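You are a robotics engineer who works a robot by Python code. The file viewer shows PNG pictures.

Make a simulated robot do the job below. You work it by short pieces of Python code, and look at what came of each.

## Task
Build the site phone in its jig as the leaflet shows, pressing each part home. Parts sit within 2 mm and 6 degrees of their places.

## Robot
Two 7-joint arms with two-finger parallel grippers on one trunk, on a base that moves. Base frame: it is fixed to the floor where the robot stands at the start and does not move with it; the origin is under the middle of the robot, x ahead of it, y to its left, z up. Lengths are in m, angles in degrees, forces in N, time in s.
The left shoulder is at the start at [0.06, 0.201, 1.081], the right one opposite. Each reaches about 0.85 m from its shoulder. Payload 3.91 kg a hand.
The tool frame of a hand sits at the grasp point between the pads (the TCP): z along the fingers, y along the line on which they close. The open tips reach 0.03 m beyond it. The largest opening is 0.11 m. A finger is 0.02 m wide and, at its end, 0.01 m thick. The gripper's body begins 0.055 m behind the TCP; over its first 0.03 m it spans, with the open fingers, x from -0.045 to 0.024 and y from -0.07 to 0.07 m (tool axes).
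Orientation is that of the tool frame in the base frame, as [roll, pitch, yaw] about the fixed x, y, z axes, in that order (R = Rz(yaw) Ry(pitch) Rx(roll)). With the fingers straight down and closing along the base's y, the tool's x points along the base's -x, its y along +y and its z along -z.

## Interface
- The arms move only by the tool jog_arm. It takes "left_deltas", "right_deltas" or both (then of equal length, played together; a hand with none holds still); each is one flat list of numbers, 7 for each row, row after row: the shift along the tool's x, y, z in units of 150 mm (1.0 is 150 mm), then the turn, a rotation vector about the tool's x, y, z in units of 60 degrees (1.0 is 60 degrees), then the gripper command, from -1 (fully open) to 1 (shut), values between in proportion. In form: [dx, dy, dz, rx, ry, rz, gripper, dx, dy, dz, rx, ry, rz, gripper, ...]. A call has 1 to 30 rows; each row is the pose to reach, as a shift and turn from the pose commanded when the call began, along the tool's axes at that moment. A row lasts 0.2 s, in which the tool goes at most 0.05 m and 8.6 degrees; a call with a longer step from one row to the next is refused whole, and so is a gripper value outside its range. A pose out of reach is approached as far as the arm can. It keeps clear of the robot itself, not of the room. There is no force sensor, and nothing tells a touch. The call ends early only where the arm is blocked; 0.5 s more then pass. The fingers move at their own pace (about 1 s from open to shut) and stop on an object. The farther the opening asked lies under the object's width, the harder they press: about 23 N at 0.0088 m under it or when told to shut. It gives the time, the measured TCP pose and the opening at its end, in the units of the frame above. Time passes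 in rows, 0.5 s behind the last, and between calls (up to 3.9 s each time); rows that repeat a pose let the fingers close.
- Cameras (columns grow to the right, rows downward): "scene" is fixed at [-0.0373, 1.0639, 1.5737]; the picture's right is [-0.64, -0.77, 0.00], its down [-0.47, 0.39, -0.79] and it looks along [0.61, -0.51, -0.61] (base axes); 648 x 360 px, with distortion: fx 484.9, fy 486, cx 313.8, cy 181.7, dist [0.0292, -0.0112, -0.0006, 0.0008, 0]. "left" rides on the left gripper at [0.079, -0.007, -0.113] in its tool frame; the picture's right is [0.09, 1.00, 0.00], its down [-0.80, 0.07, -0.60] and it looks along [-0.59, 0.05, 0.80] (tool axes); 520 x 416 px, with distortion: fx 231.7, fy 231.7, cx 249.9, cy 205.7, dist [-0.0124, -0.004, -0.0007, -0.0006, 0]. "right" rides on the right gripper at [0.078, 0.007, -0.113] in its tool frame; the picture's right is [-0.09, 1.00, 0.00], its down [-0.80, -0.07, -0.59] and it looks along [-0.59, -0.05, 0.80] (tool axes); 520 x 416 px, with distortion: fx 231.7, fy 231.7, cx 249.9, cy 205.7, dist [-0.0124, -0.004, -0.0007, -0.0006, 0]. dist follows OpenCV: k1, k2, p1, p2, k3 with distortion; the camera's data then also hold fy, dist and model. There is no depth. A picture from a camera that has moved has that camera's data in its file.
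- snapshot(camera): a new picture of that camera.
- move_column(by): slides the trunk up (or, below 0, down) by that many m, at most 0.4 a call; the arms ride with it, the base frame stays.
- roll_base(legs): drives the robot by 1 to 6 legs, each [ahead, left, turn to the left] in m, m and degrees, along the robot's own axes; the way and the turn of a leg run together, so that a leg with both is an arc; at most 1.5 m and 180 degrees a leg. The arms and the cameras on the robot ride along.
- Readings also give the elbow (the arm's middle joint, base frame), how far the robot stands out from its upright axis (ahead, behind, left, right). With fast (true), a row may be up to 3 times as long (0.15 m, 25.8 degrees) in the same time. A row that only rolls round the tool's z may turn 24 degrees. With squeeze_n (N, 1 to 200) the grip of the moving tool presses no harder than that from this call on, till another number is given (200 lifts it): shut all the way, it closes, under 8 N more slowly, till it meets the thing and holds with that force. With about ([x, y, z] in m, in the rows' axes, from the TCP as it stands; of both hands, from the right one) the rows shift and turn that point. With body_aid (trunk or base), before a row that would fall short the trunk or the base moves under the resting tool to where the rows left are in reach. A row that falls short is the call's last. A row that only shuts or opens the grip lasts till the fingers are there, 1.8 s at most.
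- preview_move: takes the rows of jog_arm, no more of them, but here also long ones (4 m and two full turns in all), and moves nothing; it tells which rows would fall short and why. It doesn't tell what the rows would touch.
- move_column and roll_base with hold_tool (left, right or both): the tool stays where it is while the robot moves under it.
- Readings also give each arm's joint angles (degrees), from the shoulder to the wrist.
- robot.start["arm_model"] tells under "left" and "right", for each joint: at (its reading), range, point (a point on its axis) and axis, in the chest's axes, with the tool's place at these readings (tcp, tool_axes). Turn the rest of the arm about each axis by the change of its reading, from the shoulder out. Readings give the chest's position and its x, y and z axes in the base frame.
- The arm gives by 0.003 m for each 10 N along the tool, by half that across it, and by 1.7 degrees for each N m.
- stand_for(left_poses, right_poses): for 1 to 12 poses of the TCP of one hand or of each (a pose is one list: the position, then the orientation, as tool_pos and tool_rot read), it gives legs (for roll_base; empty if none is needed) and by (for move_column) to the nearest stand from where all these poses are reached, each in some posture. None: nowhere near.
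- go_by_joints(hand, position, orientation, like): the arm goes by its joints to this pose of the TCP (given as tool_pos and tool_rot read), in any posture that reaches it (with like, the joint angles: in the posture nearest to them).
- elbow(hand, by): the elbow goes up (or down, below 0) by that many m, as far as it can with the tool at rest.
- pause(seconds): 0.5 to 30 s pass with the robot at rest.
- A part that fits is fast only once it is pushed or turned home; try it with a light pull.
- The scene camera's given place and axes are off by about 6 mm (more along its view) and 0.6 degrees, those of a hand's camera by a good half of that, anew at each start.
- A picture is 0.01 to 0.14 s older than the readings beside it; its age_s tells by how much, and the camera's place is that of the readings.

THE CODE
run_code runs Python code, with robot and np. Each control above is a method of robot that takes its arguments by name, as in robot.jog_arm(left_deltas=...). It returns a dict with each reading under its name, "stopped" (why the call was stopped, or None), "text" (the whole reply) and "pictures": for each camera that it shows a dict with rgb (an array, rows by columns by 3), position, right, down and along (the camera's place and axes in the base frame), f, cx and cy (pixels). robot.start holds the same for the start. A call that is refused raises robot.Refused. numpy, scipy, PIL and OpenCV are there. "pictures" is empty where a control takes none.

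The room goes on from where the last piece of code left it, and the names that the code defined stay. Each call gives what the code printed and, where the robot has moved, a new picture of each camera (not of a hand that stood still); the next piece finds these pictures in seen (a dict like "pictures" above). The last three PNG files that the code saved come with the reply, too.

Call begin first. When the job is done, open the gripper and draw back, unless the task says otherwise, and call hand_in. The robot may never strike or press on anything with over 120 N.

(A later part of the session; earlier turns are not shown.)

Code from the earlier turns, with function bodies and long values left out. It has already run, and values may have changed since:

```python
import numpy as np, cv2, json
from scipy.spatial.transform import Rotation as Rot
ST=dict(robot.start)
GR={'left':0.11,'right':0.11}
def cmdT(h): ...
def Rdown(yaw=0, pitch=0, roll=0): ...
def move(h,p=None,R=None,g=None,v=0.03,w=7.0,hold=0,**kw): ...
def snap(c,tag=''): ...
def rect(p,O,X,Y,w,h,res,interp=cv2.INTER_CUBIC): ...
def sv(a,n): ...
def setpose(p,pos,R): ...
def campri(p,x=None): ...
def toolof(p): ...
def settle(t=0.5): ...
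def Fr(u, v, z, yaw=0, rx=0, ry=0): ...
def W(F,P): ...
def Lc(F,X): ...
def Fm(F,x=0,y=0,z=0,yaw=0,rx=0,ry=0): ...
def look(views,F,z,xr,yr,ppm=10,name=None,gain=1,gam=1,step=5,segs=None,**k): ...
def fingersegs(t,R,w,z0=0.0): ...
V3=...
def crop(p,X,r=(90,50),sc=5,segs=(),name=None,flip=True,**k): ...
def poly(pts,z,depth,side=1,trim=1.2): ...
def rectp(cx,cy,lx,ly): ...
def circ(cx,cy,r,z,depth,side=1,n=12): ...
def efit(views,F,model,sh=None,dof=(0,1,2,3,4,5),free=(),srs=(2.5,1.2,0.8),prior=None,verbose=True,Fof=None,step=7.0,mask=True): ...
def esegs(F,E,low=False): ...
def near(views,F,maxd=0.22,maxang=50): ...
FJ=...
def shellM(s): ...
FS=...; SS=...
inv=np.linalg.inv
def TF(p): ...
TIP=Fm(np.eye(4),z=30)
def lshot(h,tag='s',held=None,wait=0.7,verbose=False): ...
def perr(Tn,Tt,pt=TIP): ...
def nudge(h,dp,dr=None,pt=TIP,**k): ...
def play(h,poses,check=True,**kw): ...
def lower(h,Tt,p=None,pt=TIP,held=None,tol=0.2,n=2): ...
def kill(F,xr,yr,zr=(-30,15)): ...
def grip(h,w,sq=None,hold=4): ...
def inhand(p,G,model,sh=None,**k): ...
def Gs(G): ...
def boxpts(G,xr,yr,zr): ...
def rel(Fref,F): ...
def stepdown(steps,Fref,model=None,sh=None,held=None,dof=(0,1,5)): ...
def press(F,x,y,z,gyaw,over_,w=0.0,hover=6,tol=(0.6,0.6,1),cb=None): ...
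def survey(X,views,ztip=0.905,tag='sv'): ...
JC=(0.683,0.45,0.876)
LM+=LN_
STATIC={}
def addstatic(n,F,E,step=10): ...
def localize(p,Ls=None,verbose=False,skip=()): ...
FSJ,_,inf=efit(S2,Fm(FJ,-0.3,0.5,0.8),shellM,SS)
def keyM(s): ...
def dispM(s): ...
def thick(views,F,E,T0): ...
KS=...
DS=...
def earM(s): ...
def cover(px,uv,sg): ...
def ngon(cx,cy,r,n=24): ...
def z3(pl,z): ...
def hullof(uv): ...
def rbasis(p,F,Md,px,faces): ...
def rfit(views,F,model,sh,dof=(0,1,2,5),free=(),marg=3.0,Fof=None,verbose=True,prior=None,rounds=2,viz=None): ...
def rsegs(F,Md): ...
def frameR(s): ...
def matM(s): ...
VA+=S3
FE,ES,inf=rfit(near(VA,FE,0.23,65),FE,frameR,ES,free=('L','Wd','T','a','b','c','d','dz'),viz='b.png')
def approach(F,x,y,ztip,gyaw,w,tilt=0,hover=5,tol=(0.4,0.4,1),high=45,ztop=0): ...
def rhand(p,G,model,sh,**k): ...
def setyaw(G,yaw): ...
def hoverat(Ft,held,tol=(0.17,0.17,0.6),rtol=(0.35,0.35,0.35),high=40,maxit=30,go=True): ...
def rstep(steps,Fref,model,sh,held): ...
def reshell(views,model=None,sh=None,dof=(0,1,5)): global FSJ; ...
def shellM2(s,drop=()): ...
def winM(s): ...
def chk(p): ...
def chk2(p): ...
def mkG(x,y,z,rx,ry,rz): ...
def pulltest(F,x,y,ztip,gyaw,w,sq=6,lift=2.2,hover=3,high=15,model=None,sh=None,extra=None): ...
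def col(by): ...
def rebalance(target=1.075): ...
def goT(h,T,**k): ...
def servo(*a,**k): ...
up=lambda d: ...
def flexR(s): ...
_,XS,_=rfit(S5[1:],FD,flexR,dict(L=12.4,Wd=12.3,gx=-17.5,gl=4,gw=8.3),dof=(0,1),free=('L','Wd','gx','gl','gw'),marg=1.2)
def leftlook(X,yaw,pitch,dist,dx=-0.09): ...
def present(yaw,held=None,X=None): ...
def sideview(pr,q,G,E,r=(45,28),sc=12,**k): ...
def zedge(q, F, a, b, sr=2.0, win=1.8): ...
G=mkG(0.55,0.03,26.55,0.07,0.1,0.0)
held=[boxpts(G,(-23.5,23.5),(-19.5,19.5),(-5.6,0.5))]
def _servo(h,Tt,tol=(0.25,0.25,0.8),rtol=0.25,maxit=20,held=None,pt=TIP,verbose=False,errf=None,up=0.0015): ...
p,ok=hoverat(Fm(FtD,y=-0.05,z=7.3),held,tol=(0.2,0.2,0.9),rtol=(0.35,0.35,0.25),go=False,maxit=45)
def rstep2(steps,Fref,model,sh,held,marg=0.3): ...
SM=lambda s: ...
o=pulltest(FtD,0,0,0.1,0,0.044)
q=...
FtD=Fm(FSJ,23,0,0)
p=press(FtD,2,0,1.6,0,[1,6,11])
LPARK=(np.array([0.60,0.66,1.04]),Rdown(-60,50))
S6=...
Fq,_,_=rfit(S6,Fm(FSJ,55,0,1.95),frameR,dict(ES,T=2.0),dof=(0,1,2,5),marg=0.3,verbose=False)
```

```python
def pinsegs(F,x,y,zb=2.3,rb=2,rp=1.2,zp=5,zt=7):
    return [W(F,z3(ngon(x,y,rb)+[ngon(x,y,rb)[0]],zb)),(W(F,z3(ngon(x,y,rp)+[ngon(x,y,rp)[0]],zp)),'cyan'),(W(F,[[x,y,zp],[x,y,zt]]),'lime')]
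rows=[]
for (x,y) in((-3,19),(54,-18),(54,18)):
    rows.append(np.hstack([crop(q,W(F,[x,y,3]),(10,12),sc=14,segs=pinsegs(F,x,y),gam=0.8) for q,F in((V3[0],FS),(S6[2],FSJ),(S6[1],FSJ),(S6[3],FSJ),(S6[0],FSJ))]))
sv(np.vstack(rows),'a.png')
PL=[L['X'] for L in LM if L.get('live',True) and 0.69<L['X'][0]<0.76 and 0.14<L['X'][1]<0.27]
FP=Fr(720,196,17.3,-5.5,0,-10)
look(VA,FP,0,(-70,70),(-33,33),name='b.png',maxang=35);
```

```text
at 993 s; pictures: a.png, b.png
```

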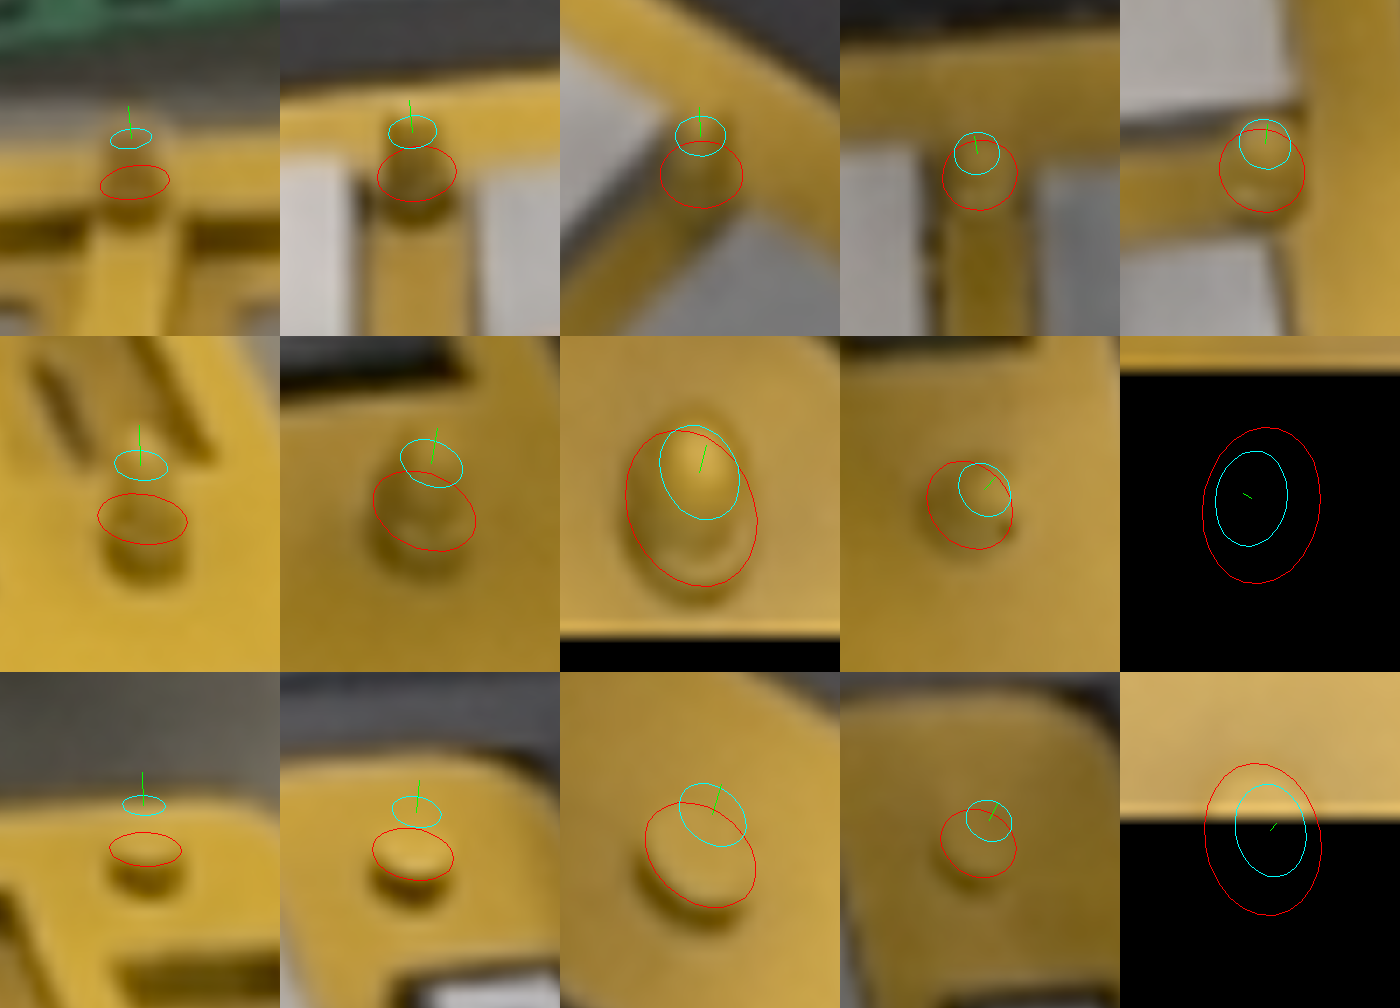

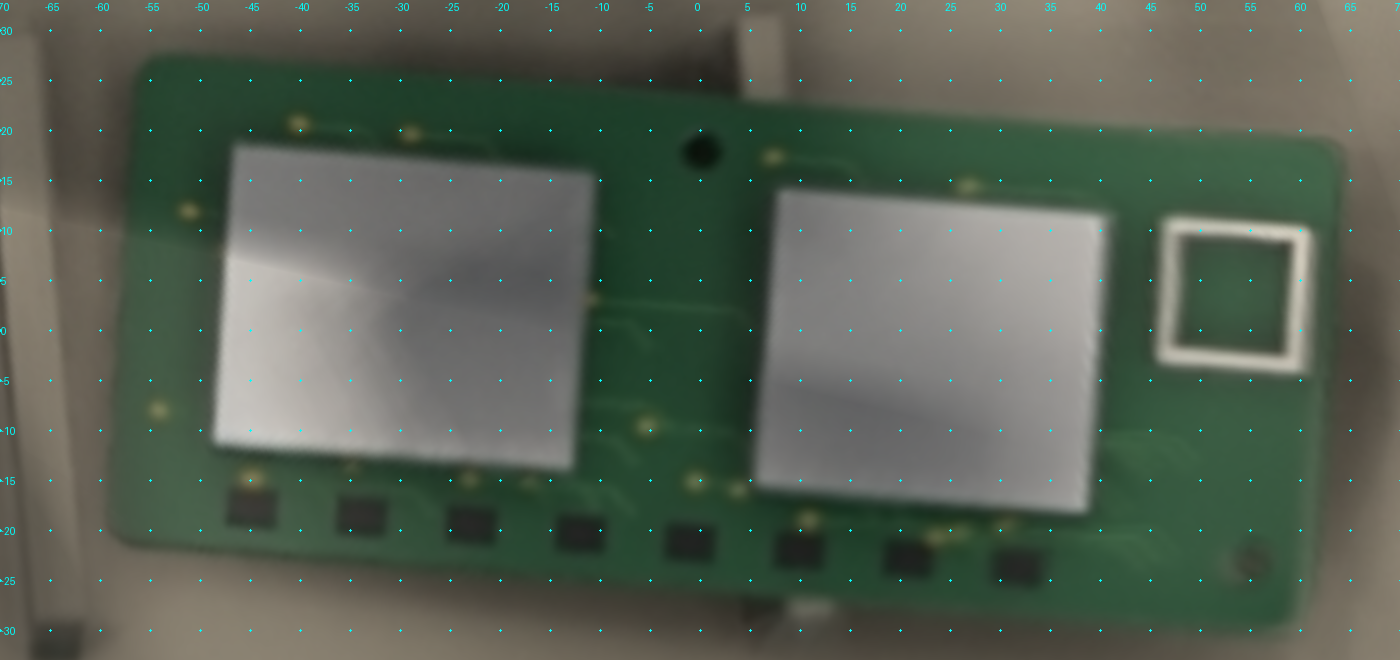

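```python
FP=Fm(FP,2.5,-1.2,yaw=-4.1)
def pcbM(s):
    a,b=s['L']/2,s['Wd']/2
    E=poly(rectp(0,0,s['L'],s['Wd']),0,s['T'],1,trim=4.5)
    E+=poly(rectp(s['ax'],s['ay'],s['al'],s['aw']),s['sh'],s['sh'],1)+poly(rectp(s['bx'],s['ay'],s['bl'],s['aw']),s['sh'],s['sh'],1)
    return E
PB=dict(L=120,Wd=50,T=1.2,ax=-32.3,ay=1,al=36,aw=30,bx=20.5,bl=33,sh=1.5)
vs=near(VA,FP,0.24,55); print(len(vs))
FP,PB,inf=efit(vs,FP,pcbM,PB,free=('L','Wd','ax','ay','al','aw','bx','bl','sh'),srs=(3,1.5,0.8))
print([round(float(np.median(inf['e'][inf['eid']==k])),2) for k in range(12)])
look(VA,FP,0,(-66,66),(-30,30),name='a.png',maxang=35,ppm=12,gam=0.7)
look(VA,FP,3,(38,64),(-8,20),name='b.png',maxang=40,ppm=25,gam=0.7,step=2)
crop(V3[12],FP[:3,3],(120,45),sc=6,segs=esegs(FP,pcbM(PB),True),name='c.png');
```

```text
13
u 718.89 v 194.07 z 16.56 yaw -9.44 rx 1.43 ry -8.29 | n 774 med 0.09 sd [0.01 0.01 0.02 0.05 0.02 0.01] {'L': '119.95+-0.03', 'Wd': '49.02+-0.02', 'ax': '-31.93+-0.02', 'ay': '-0.12+-0.01', 'al': '35.79+-0.02', 'aw': '29.94+-0.02', 'bx': '21.04+-0.02', 'bl': '33.92+-0.02', 'sh': '3.12+-0.03'}
[-0.0, 0.12, 0.01, 0.01, 0.02, -0.15, -0.01, -0.01, -0.06, -0.01, 0.01, -0.0]
at 993 s; pictures: a.png, b.png, c.png
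```

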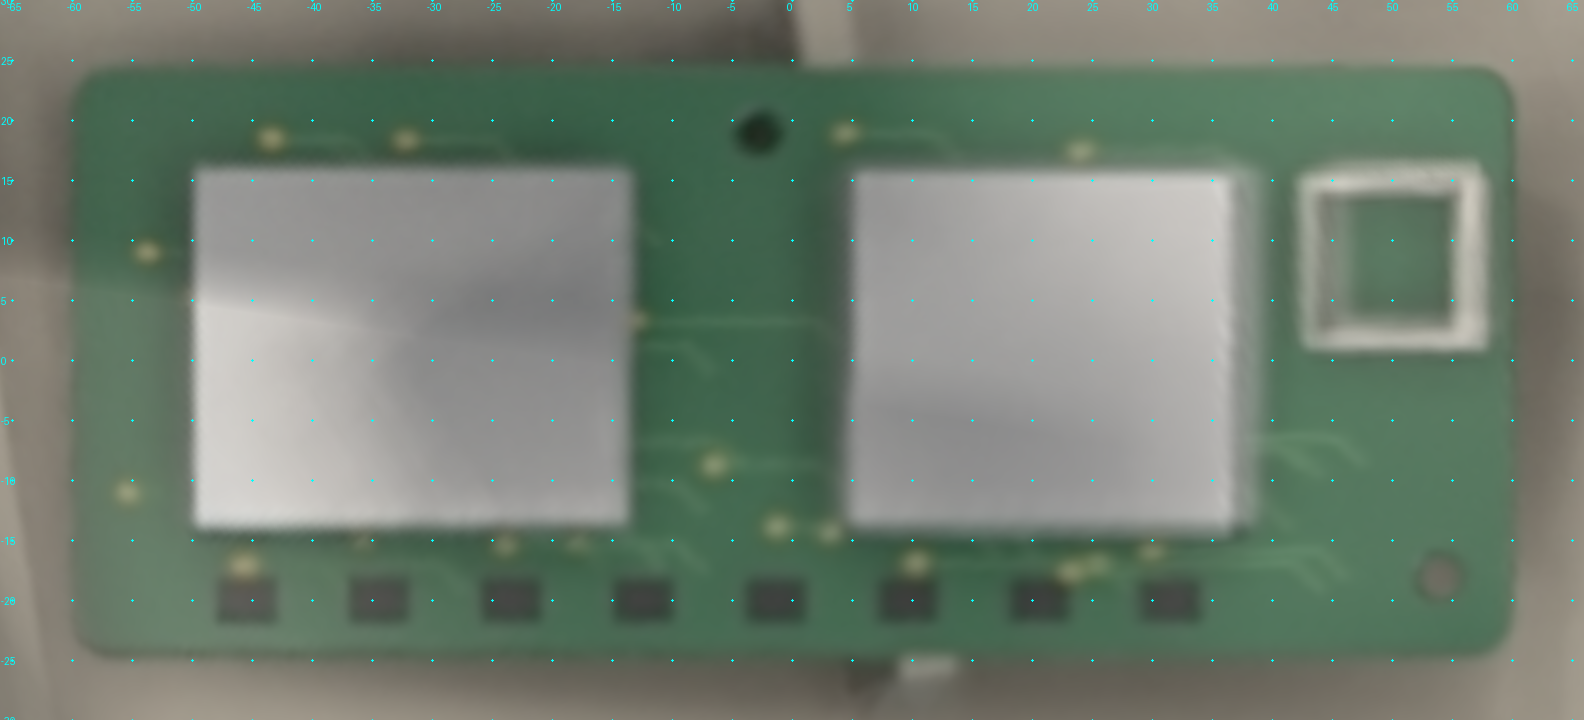

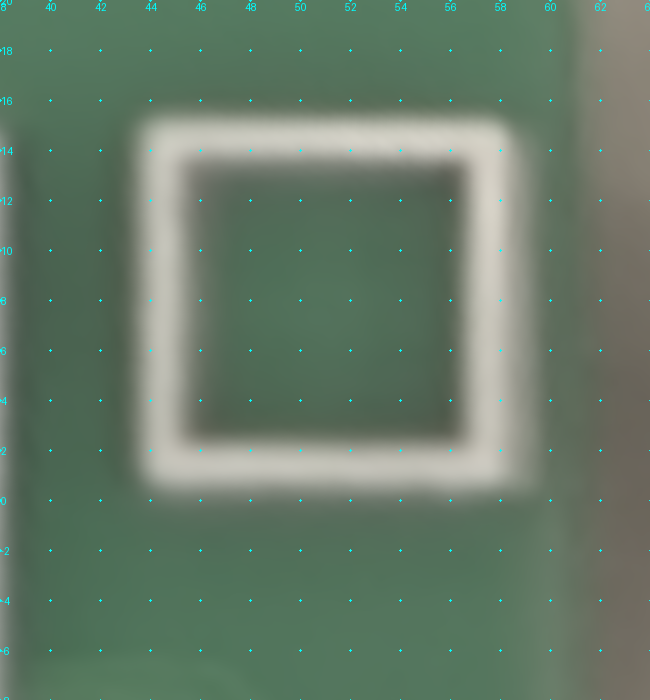

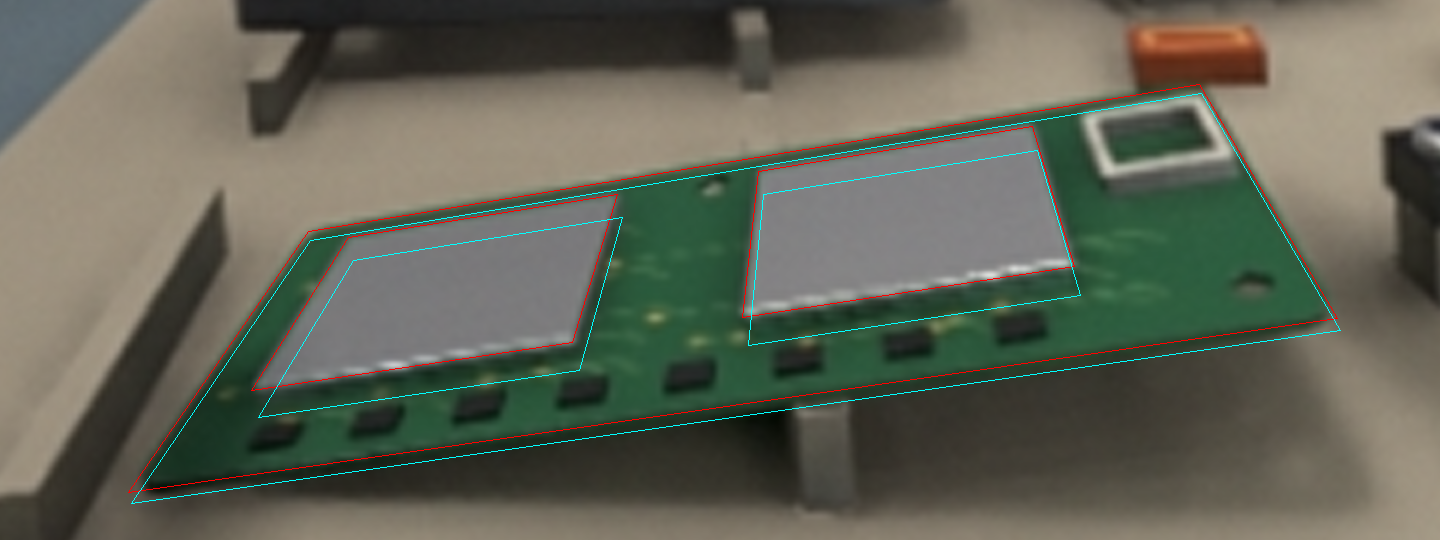

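```python
def pcbM(s):
    E=poly(rectp(0,0,s['L'],s['Wd']),0,s['T'],1,trim=4.5)
    E+=poly(rectp(s['ax'],s['ay'],s['al'],s['aw']),s['sh'],s['sh'],1)+poly(rectp(s['bx'],s['ay'],s['bl'],s['aw']),s['sh'],s['sh'],1)
    if 'cx' in s:
        for k in range(8): E+=poly(rectp(s['cx']+11*k,s['cy'],s['cl'],s['cw']),s['cz'],s['cz'],1,trim=0.9)
        E+=circ(s['h1x'],s['h1y'],s['hr'],0,s['T'],-1,n=6)+circ(s['h2x'],s['h2y'],s['hr'],0,s['T'],-1,n=6)
    return E
PB.update(cx=-45.5,cy=-20.3,cl=5,cw=3.7,cz=1.0,h1x=-3,h1y=19,h2x=54,h2y=-18,hr=1.9,T=1.2)
FP,PB,inf=efit(vs,FP,pcbM,PB,free=('cx','cy','cl','cw','cz','h1x','h1y','h2x','h2y','hr'),srs=(1.2,0.8))
print(thick(near(VA,FP,0.25,72),FP,pcbM(PB)[:4],1.2))
addstatic('pcb0',FP,pcbM(PB))
move('right',[0.68,0.33,0.97],Rdown(0,0),v=0.025); rebalance()
p,Tg,ok=approach(FP,-13.5,0,-3.6,0,0.057,hover=6)
p=lower('right',Tg,p); pre=p; G0=inv(TF(p))@FP; print(Gs(G0))
crop(p,FP[:3,3],(100,110),sc=4,segs=esegs(FP,pcbM(PB))+fingersegs(*toolof(p),p['w']),name='a.png',gam=0.8);
```

```text
u 718.88 v 194.08 z 16.58 yaw -9.45 rx 1.45 ry -8.31 | n 1222 med 0.11 sd [0.01 0.01 0.01 0.03 0.02 0.01] {'cx': '-45.51+-0.01', 'cy': '-20.23+-0.01', 'cl': '4.88+-0.02', 'cw': '3.37+-0.02', 'cz': '1.35+-0.03', 'h1x': '-3.12+-0.03', 'h1y': '18.97+-0.03', 'h2x': '54.00+-0.03', 'h2y': '-18.01+-0.03', 'hr': '1.80+-0.02'}
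(None, 0)
servo True its 1 n (23, 106) med 0.13 first [-0.49 -1.59  0.55  0.21 -0.17  0.36] last [ 0.55  0.25  0.49  0.22 -0.17  0.37] sd 
servo True its 2 n (22, 102) med 0.14 first [-0.19  0.12  0.98  0.19 -0.18  0.36] last [ 0.22 -0.12 -0.15 -0.07  0.17 -0.13] sd 
lowered: err [-0.06  0.27 -0.25] [ 0.01  0.18 -0.12] n (17, 93)
in tool: [13.2   0.12 26.6 ] rot [-0.2   0.02  0.1 ]
at 1010 s; pictures: scene, right, left, a.png
```

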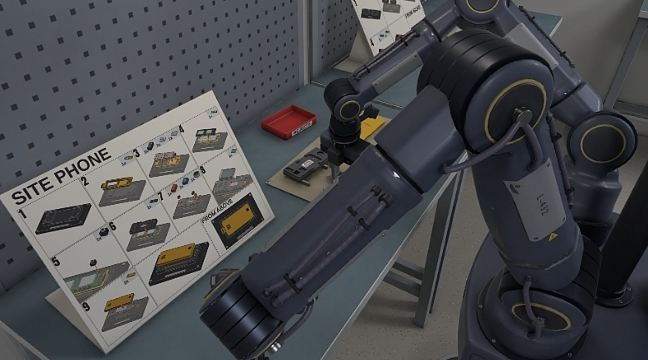

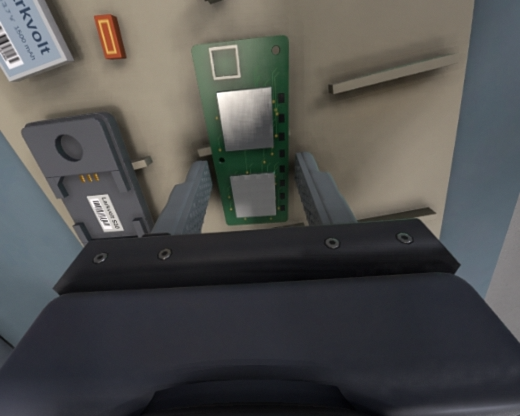

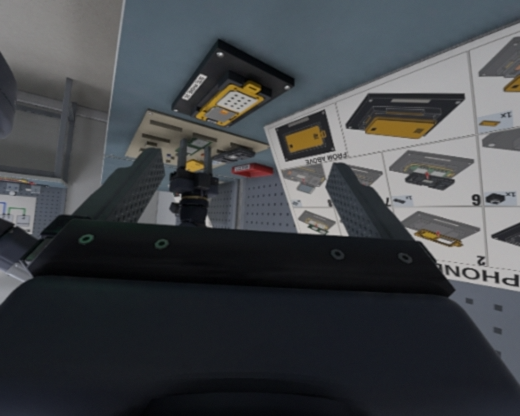

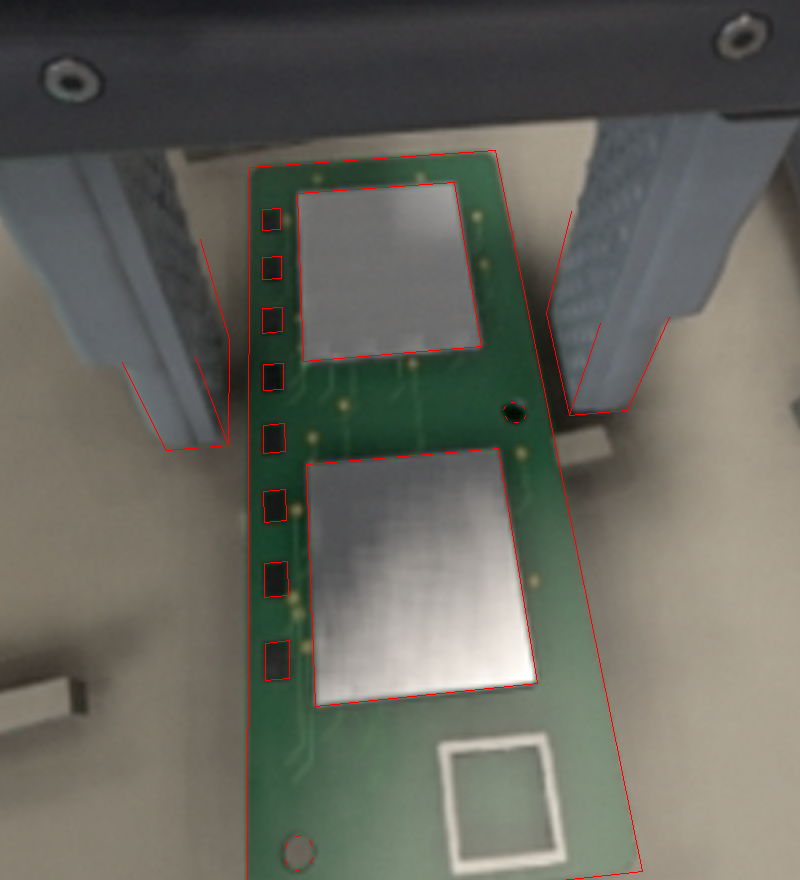

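```python
def grip(h,w,sq=None,hold=0):
    kw={} if sq is None else dict(squeeze_n=sq)
    move(h,g=w,hold=hold,**kw); settle(1.0); return ST[h+'_grip_width']
Gq,inf=inhand(pre,G0,pcbM,PB,verbose=False); print('pre   ',Gs(Gq),inf['n'],round(inf['med'],3),inf['sd'].round(2))
print(kill(FP,(-65,65),(-28,28),(-5,8))); STATIC.pop('pcb0')
print(grip('right',0.0,12)); p1=lshot('right'); G1,inf=inhand(p1,G0,pcbM,PB,verbose=False); print('closed',Gs(G1),inf['n'],round(inf['med'],3))
col(0.012); p2=lshot('right'); G2,inf=inhand(p2,G1,pcbM,PB,verbose=False); print('lifted',Gs(G2),inf['n'],round(inf['med'],3),p2['w'])
nudge('right',np.array([0,0,0.04]),v=0.012); p=lshot('right'); G,inf=inhand(p,G2,pcbM,PB,verbose=False); print('high  ',Gs(G),inf['n'],round(inf['med'],3),p['w'])
crop(p,(TF(p)@G)[:3,3],(100,110),sc=4,segs=esegs(TF(p)@G,pcbM(PB))+fingersegs(*toolof(p),p['w']),name='a.png',gam=0.8);
```

```text
pre    in tool: [13.2   0.12 26.64] rot [-0.21 -0.03  0.11] 106 0.148 [0.03 0.01 0.06 0.15 0.07 0.02]
16
0.0486
closed in tool: [13.47  0.15 26.17] rot [-0.21 -0.17  0.17] 92 0.169
lifted in tool: [13.51  0.14 26.05] rot [-0.01 -0.05  0.14] 92 0.156 0.0486
high   in tool: [13.59  0.13 25.99] rot [-0.23 -0.02  0.12] 92 0.138 0.0486
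at 1016 s; pictures: scene, right, left, a.png
```

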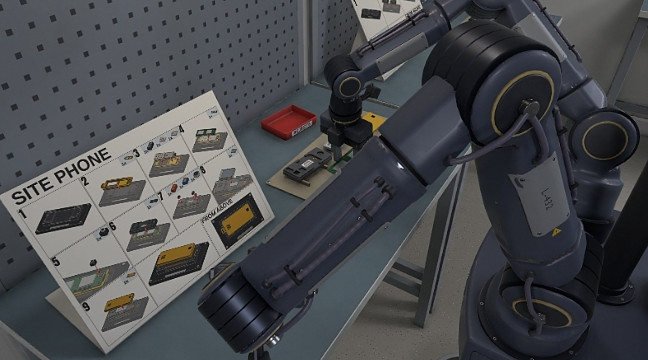

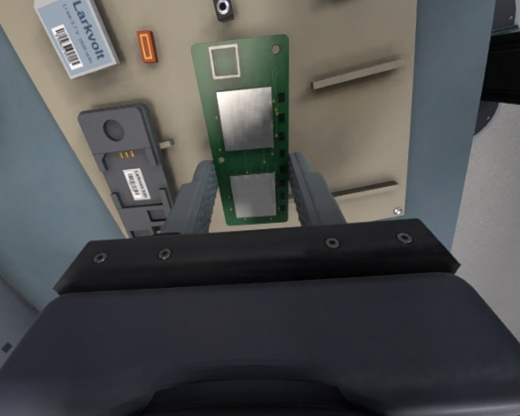

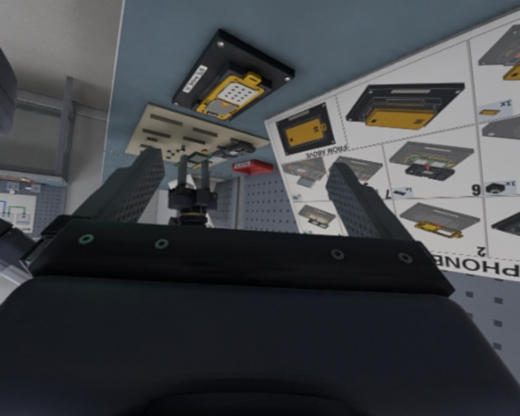

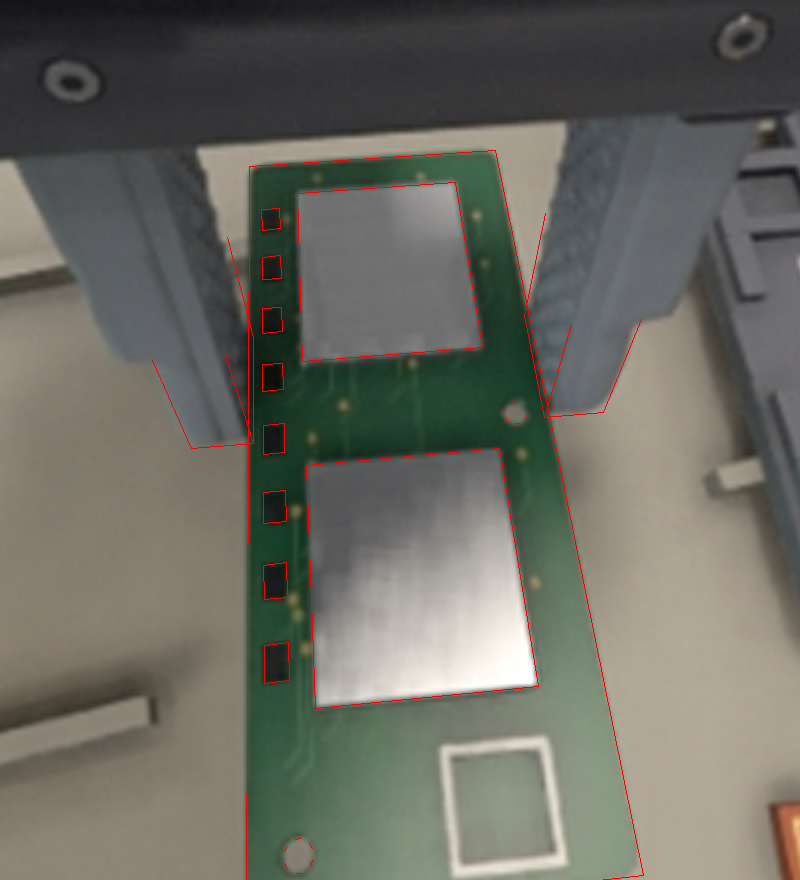

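```python
held=[boxpts(G,(-61,61),(-25.5,25.5),(-1.5,3))]
rebalance()
goT('right',Fm(FSJ,0,0,50)@inv(G),v=0.02,w=4); p=lshot('right',held=held); G,inf=inhand(p,G,pcbM,PB,verbose=False); print(Gs(G),inf['n'],round(inf['med'],3))
p,ok=hoverat(Fm(FSJ,z=10),held,tol=(0.25,0.25,0.9),rtol=(0.35,0.3,0.16),high=25,maxit=45)
Gq,inf=inhand(p,G,pcbM,PB,verbose=False); print(Gs(Gq),inf['n'],round(inf['med'],3))
Fq,_,inf=efit([p],FSJ,SM,SS,dof=(0,1,5),mask='held',verbose=False); print('shell now',np.round(rel(FSJ,Fq),2),inf['n'])
print(np.round(rel(FSJ,TF(p)@G),2))
a=crop(p,FSJ[:3,3],(80,115),sc=4,segs=esegs(TF(p)@G,pcbM(PB))+[(s_,'lime') for s_ in esegs(FSJ,SM(SS))],gam=0.8)
b=np.vstack([crop(p,W(FSJ,[x,y,8]),(10,10),sc=23,segs=pinsegs(FSJ,x,y)[1:]+esegs(TF(p)@G,pcbM(PB)[-12:]),gam=0.7) for x,y in((-3,19),(54,-18))])
sv(np.hstack([a,b]),'a.png')
```

```text
in tool: [13.65  0.16 25.97] rot [-0.3  -0.17  0.18] 106 0.13
servo True its 0 n (20, 29) med 0.08 first [-1.    0.1  -0.38 -0.17  0.09  0.05] last [-1.    0.1  -0.38 -0.17  0.09  0.05] sd 
servo True its 2 n (19, 28) med 0.11 first [-0.46 -0.33 -0.3  -0.16  0.07  0.05] last [-0.01 -0.05 -0.06 -0.17  0.08  0.06] sd 
in tool: [13.44  0.1  26.47] rot [-0.58 -0.52  0.15] 99 0.206
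shell now [-0.03  0.    0.    0.    0.    0.04] 6
[-0.05  0.   10.06  0.08  0.17 -0.06]
at 1026 s; pictures: scene, right, a.png
```

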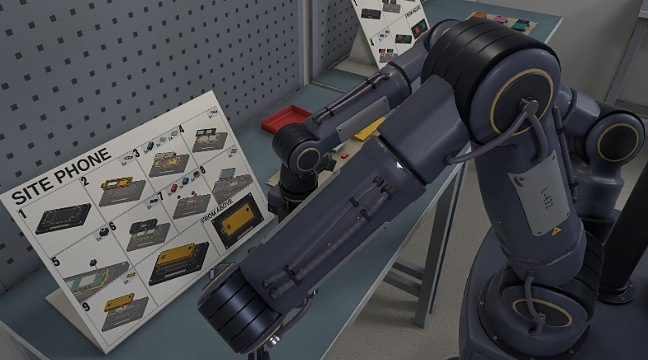

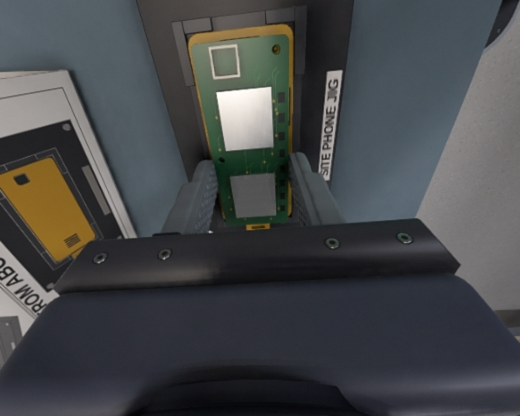

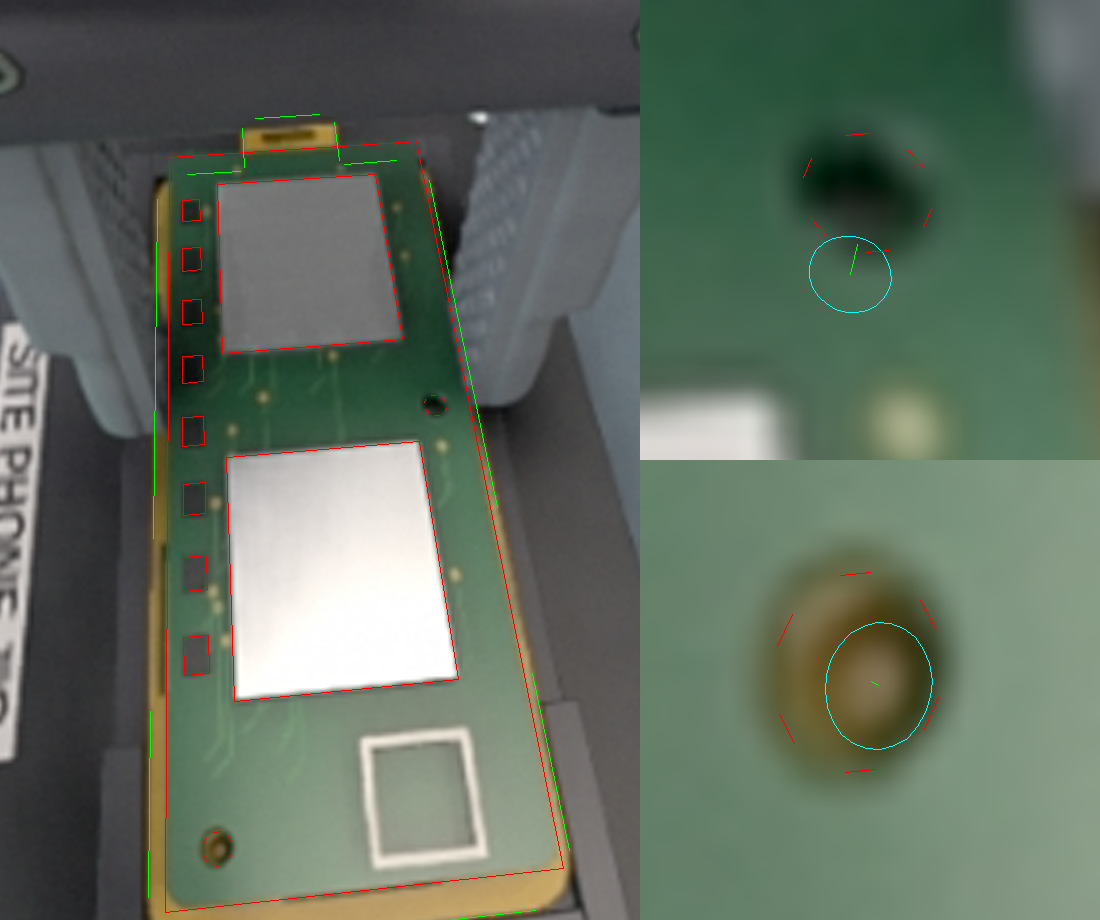

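```python
p=stepdown([4.8,1.5],FSJ,pcbM,PB,held,dof=(0,1,2,3,4,5))
Fq,_,inf=efit([p],FSJ,SM,SS,dof=(0,1,5),mask='held',verbose=False); print('shell now',np.round(rel(FSJ,Fq),2),inf['n'])
a=crop(p,FSJ[:3,3],(80,115),sc=4,segs=esegs(TF(p)@G,pcbM(PB))+[(s_,'lime') for s_ in esegs(FSJ,SM(SS))],gam=0.8)
b=np.vstack([crop(p,W(FSJ,[x,y,4]),(10,10),sc=23,segs=pinsegs(FSJ,x,y)[2:],gam=0.7) for x,y in((-3,19),(54,-18))])
sv(np.hstack([a,b]),'a.png')
```

```text
down 4.8 [-0.5  -0.36  5.58  0.07  0.18 -0.05] n (17, 29) w 0.0486  slip [-0.19  0.04 -0.43 -0.24  0.28  0.05] med 0.21 n 97
down 6.3 [-0.05 -0.43  3.85  0.08  0.2  -0.05] n (17, 29) w 0.0486  slip [-0.    0.01 -0.01  0.07  0.04 -0.02] med 0.18 n 97
shell now [-0.29 -0.03  0.   -0.    0.    0.  ] 6
at 1029 s; pictures: scene, right, left, a.png
```

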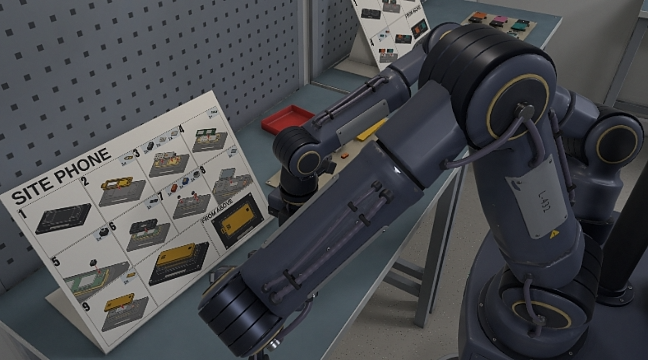

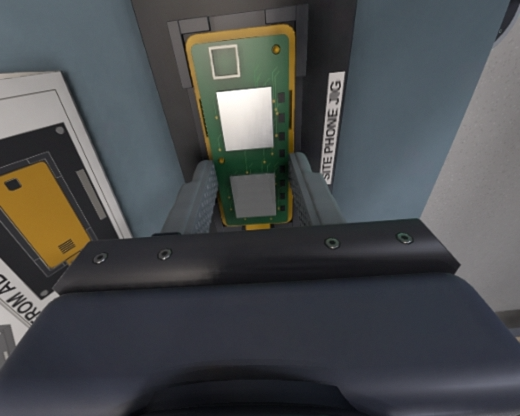

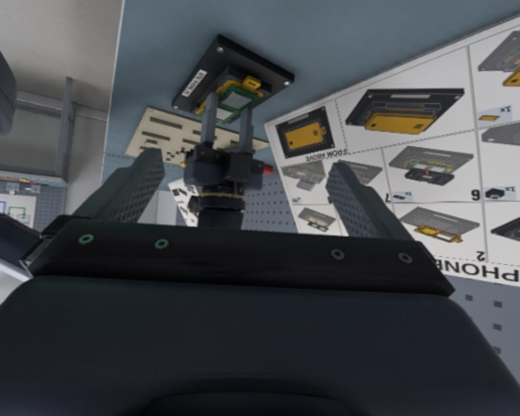

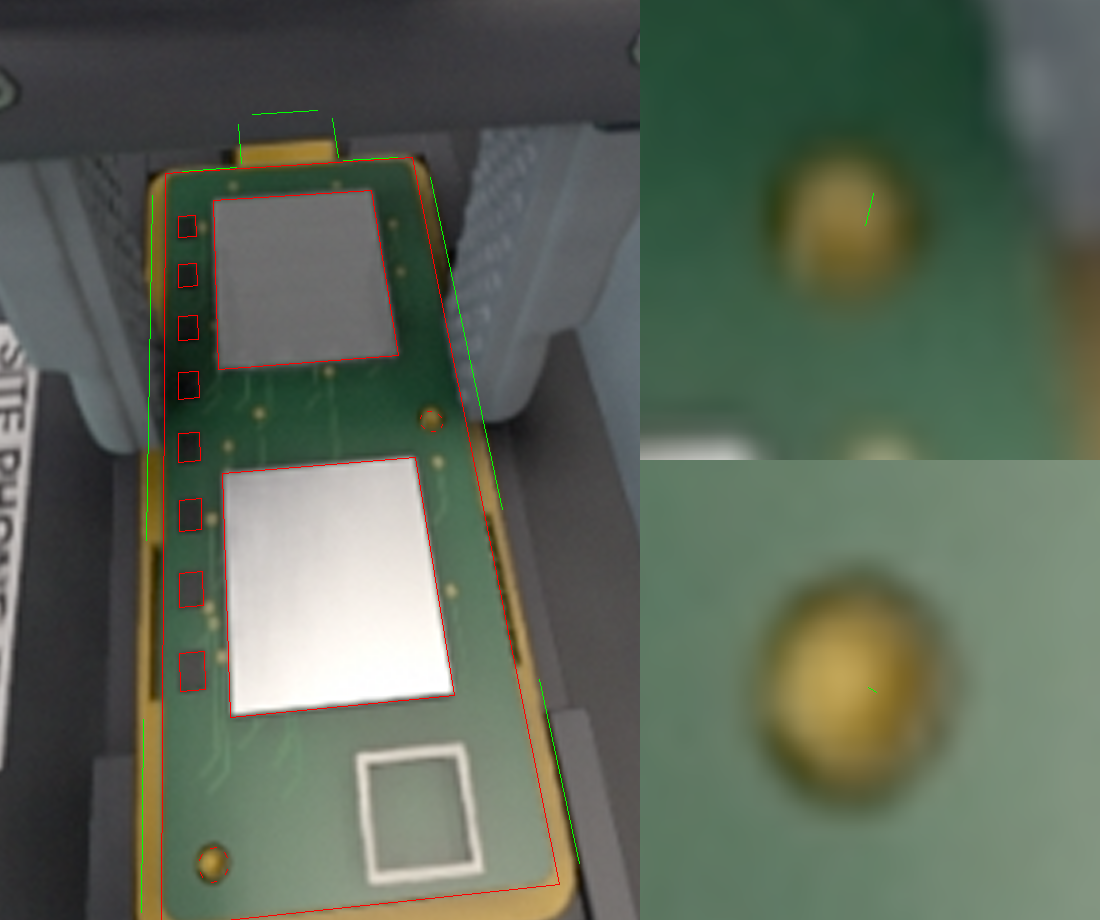

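```python
grip('right',0.058); col(0.012); nudge('right',np.array([0,0,0.015]),v=0.012); rebalance(); STATIC.pop('shell')
p=lshot('right'); reshell([p],SM)
FPJ,_,inf=efit([p],Fm(FSJ,z=3.5),pcbM,PB,verbose=False); print('pcb',np.round(rel(FSJ,FPJ),2),inf['n'],round(inf['med'],2))
move('right',g=0.0,squeeze_n=20,hold=3)
p=press(FPJ,-5,0,2.7,0,[1,4,8,12,6])
nudge('right',np.array([0,0,0.015]),v=0.012); grip('right',0.058); p=lshot('right'); reshell([p],SM)
FPJ,_,inf=efit([p],Fm(FSJ,z=3.5),pcbM,PB,verbose=False); print('pcb',np.round(rel(FSJ,FPJ),2),inf['n'],round(inf['med'],2))
```

```text
shell in jig [-0.24 -0.2   0.75  0.04  0.02 -0.26] n 31 med 0.10
pcb [-0.22  0.24  3.24 -0.03  0.05  0.01] 115 0.15
servo True its 1 n (23, 47) med 0.12 first [ 0.25  0.52 -1.85  0.36  0.22  0.26] last [-0.11  0.17  0.3   0.35  0.21  0.26] sd 
 aim 1.0 under: tip [-4.88  0.23  2.81] force ~4 N n (24, 45) tilt [0.22 0.31 0.26]
 aim 4.0 under: tip [-4.88  0.2   2.73] force ~13 N n (23, 45) tilt [0.2  0.22 0.24]
 aim 8.0 under: tip [-4.87  0.22  2.68] force ~27 N n (23, 46) tilt [0.21 0.24 0.23]
 aim 12.0 under: tip [-4.89  0.21  2.6 ] force ~40 N n (23, 45) tilt [0.3  0.24 0.24]
 aim 6.0 under: tip [-4.89  0.22  2.69] force ~20 N n (24, 46) tilt [0.18 0.3  0.23]
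shell in jig [-0.09 -0.34  0.75  0.04  0.02 -0.09] n 30 med 0.17
pcb [-0.25  0.2   3.2  -0.19  0.16  0.06] 114 0.16
at 1050 s; pictures: scene, right, left
```

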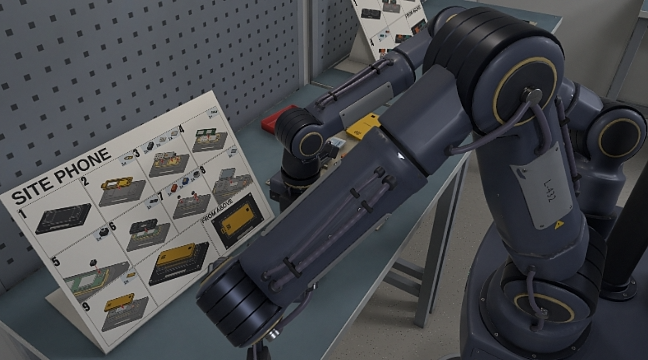

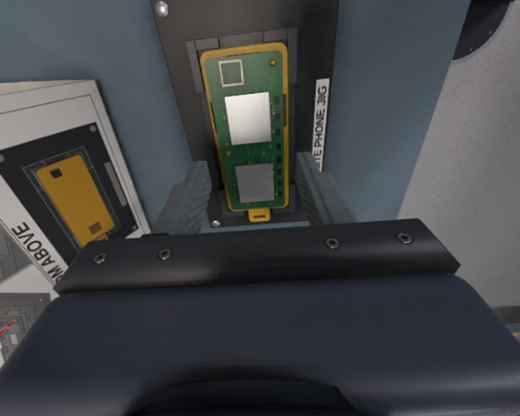

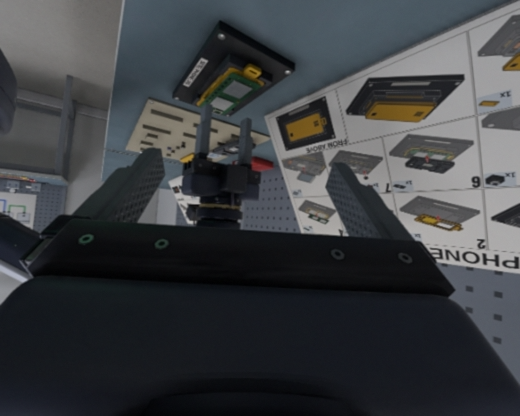

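```python
def pulltest2(F,x,y,ztip,gyaw,w,sq=6,lift=2.2,hover=4,high=12,ztop=0,cx=0):
    p,Tg,ok=approach(F,x,y,ztip,gyaw,w,hover=hover,tol=(0.4,0.4,1),high=high,ztop=ztop)
    p=lower('right',Tg,p,tol=0.3); print('grip',grip('right',0.0,sq)); out=[]
    def chk():
        p=lshot('right'); q=snap('left'); setpose(q,*campri(q)); localize(q)
        Fs_,_,inf=efit([p,q],FSJ,SM,SS,dof=(0,1,2,4,5),srs=(3,1.5,0.8),verbose=False)
        print('  tip',np.round(Lc(Fm(F,x,y),(TF(p)@TIP)[:3,3]),2),'shell in jig',np.round(rel(FJ,Fs_),2),'w',p['w'],inf['n'],round(inf['med'],2),q['nlm']); out.append((p,q))
    chk(); col(lift/1000); chk(); col(-lift/1000); chk()
    grip('right',w); col(0.008); move('right',squeeze_n=20)
    def al(q):
        c=W(FSJ,[cx,0,0]); z=q['position']-c; z/=np.linalg.norm(z); X=np.cross([0,0,1.],z); X/=np.linalg.norm(X); Y=np.cross(X,z)
        return rect(q,c-X*0.06-Y*0.035,X,Y,0.12,0.06,0.00012)
    sv(255*(np.vstack([al(q) for p,q in out[:2]])/255.)**0.7,'pull.png'); return out
pl3,Rl3=leftlook(np.array([0.683,0.46,0.882]),-55,66,0.26); move('left',pl3,Rl3,v=0.015)
o=pulltest2(FPJ,-8,0,-2.6,0,0.055,ztop=3,cx=-15)
```

```text
servo True its 0 n (16, 37) med 0.11 first [ 0.59  0.89 -0.26  0.14  0.17  0.05] last [ 0.59  0.89 -0.26  0.14  0.17  0.05] sd 
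servo True its 0 n (17, 35) med 0.11 first [-0.05 -0.25 -0.34  0.17  0.14  0.04] last [-0.05 -0.25 -0.34  0.17  0.14  0.04] sd 
lowered: err [-0.08  0.1  -0.34] [0.16 0.12 0.03] n (15, 32)
grip 0.0488
  tip [ 0.2  -0.26 -3.08] shell in jig [-0.01 -0.36  0.58  0.04 -0.2  -0.06] w 0.0488 37 0.16 (4, 55)
  tip [-0.23 -0.14 -1.03] shell in jig [-0.03 -0.32  0.46  0.04 -0.07 -0.06] w 0.0488 32 0.11 (5, 49)
  tip [ 0.21 -0.02 -2.96] shell in jig [-0.09 -0.26  0.74  0.04 -0.24 -0.1 ] w 0.0488 34 0.16 (4, 61)
at 1067 s; pictures: scene, right, left, pull.png
```

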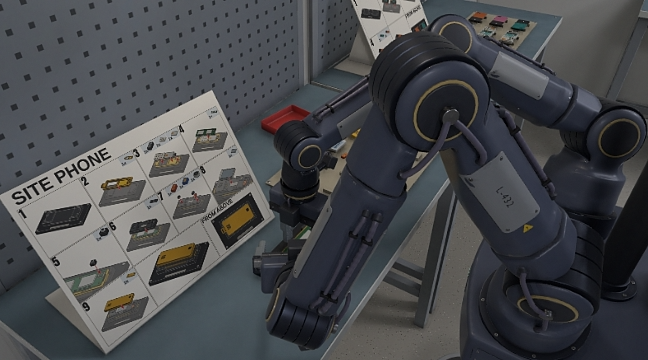

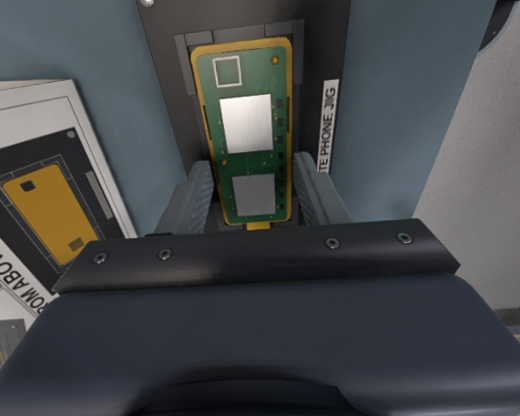

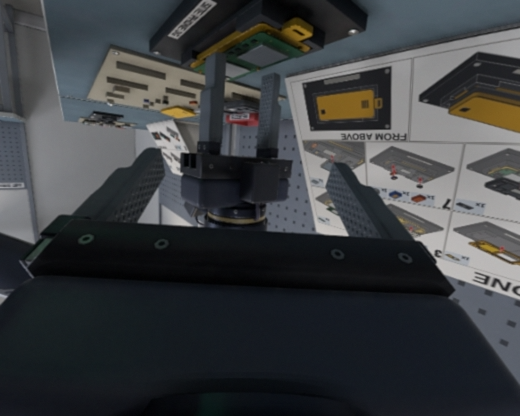

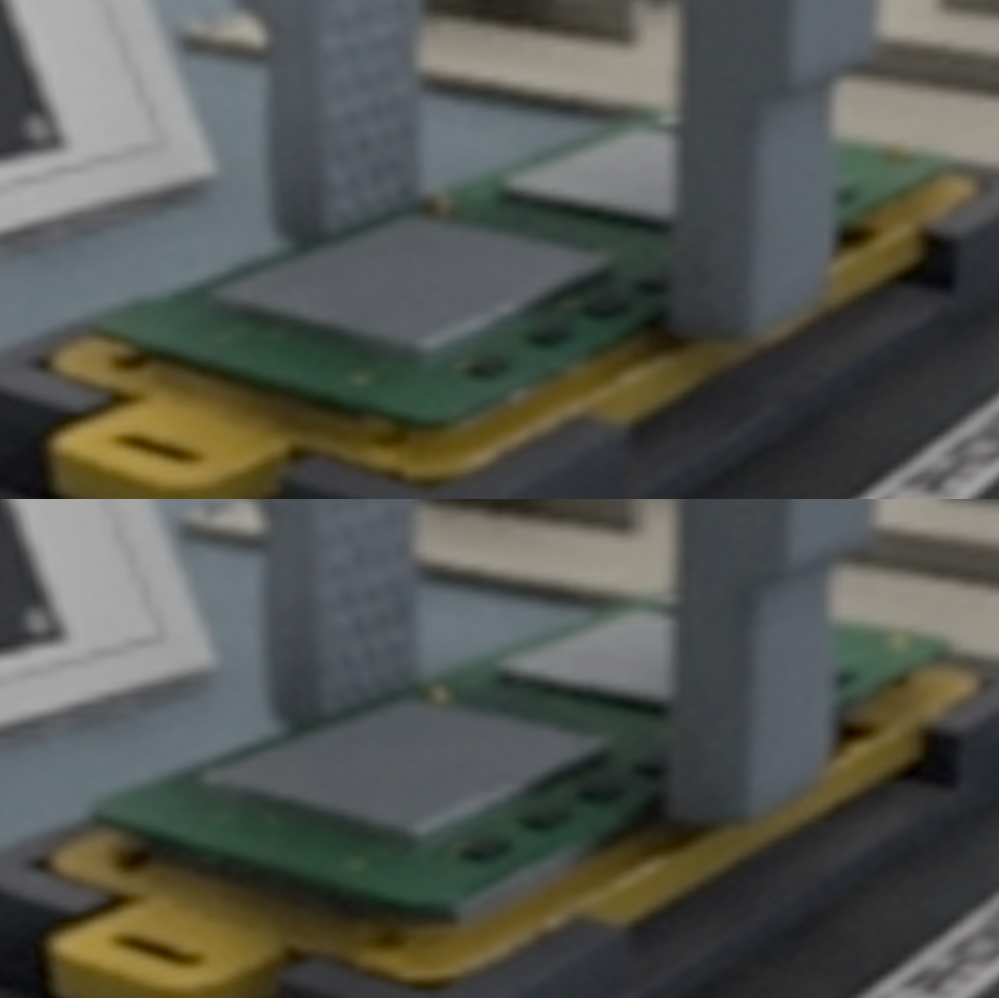

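```python
nudge('right',np.array([0,0,0.015]),v=0.012); move('left',*LPARK,v=0.02); rebalance()
move('right',g=0.0,squeeze_n=20,hold=3)
p=press(FPJ,-5,0,2.7,0,[1,7,13.5])
nudge('right',np.array([0,0,0.03]),v=0.012); rebalance(); grip('right',0.11)
S7=survey(W(FSJ,[25,0,3]),[(90,8,0,-0.25,0),(45,20,0,-0.25,0),(0,22,0,-0.3,0),(0,0,0,-0.35,0),(-50,10,0,-0.25,0)],ztip=0.897)
reshell(S7,SM); STATIC.pop('shell')
FPJ,_,inf=efit(S7,Fm(FSJ,z=3.2),pcbM,PB,verbose=False); print('pcb',np.round(rel(FSJ,FPJ),2),inf['n'],round(inf['med'],2))
def sockR(s): return dict(prisms=[(rectp(s['x'],s['y'],s['o'],s['o']),s['h'],s['h'])],marks=[(rectp(s['x'],s['y'],s['i'],s['i']),s['h'])])
def sockM(s): return poly(rectp(s['x'],s['y'],s['i'],s['i']),s['h'],s['h'],-1,trim=1.5)
_,KK,inf=efit(S7,FPJ,sockM,dict(x=51,y=8,i=11.3,h=3),dof=(5,),free=('x','y','i','h'),srs=(0.8,0.6),prior=[1,1,1,1,1,0.001],step=4)
look(S7,FPJ,KK['h'],(38,64),(-6,22),name='a.png',maxang=40,ppm=25,step=2,segs=[rectp(KK['x'],KK['y'],KK['i'],KK['i'])+rectp(KK['x'],KK['y'],KK['i'],KK['i'])[:1]])
FC=Fr(718,109,23,-0.5)
vs=near(VA,FC,0.22,65); print(len(vs))
sv(np.hstack([look(vs,FC,0,(-12,12),(-12,12),ppm=25,step=2,maxang=25,gam=0.7),crop(V3[10],FC[:3,3],(20,20),sc=15,gam=0.7,segs=[W(FC,z3(rectp(0,0,10,10),0))])]),'b.png')
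```

```text
servo True its 3 n (23, 47) med 0.10 first [-0.08 -0.97  0.59 -0.27  0.2   0.04] last [-0.27 -0.49  0.53 -0.26  0.19  0.04] sd 
 aim 1.0 under: tip [-5.61 -0.14  2.66] force ~3 N n (23, 47) tilt [ 0.2  -0.42  0.02]
 aim 7.0 under: tip [-5.66 -0.13  2.44] force ~22 N n (23, 47) tilt [ 0.21 -0.58  0.01]
 aim 13.5 under: tip [-5.79  0.02  2.27] force ~44 N n (23, 47) tilt [ 0.31 -0.88  0.02]
survey [((20, 52), 0.16), ((14, 55), 0.15), ((6, 58), 0.23), ((20, 71), 0.11), ((9, 36), 0.1)] [-46.6, 67.0, -11.3, 67.8, -17.1, 60.4, 99.7]
shell in jig [-0.36  0.52  0.75  0.04  0.02 -0.06] n 161 med 0.23
pcb [ 0.33 -0.14  3.48  0.35  0.03  0.04] 499 0.13
u 683.40 v 449.81 z 28.69 yaw -0.51 rx 0.39 ry 0.05 | n 33 med 0.22 sd [0.] {'x': '51.14+-0.03', 'y': '7.86+-0.05', 'i': '11.35+-0.05', 'h': '2.92+-0.09'}
12
at 1098 s; pictures: scene, right, left, a.png, b.png
```

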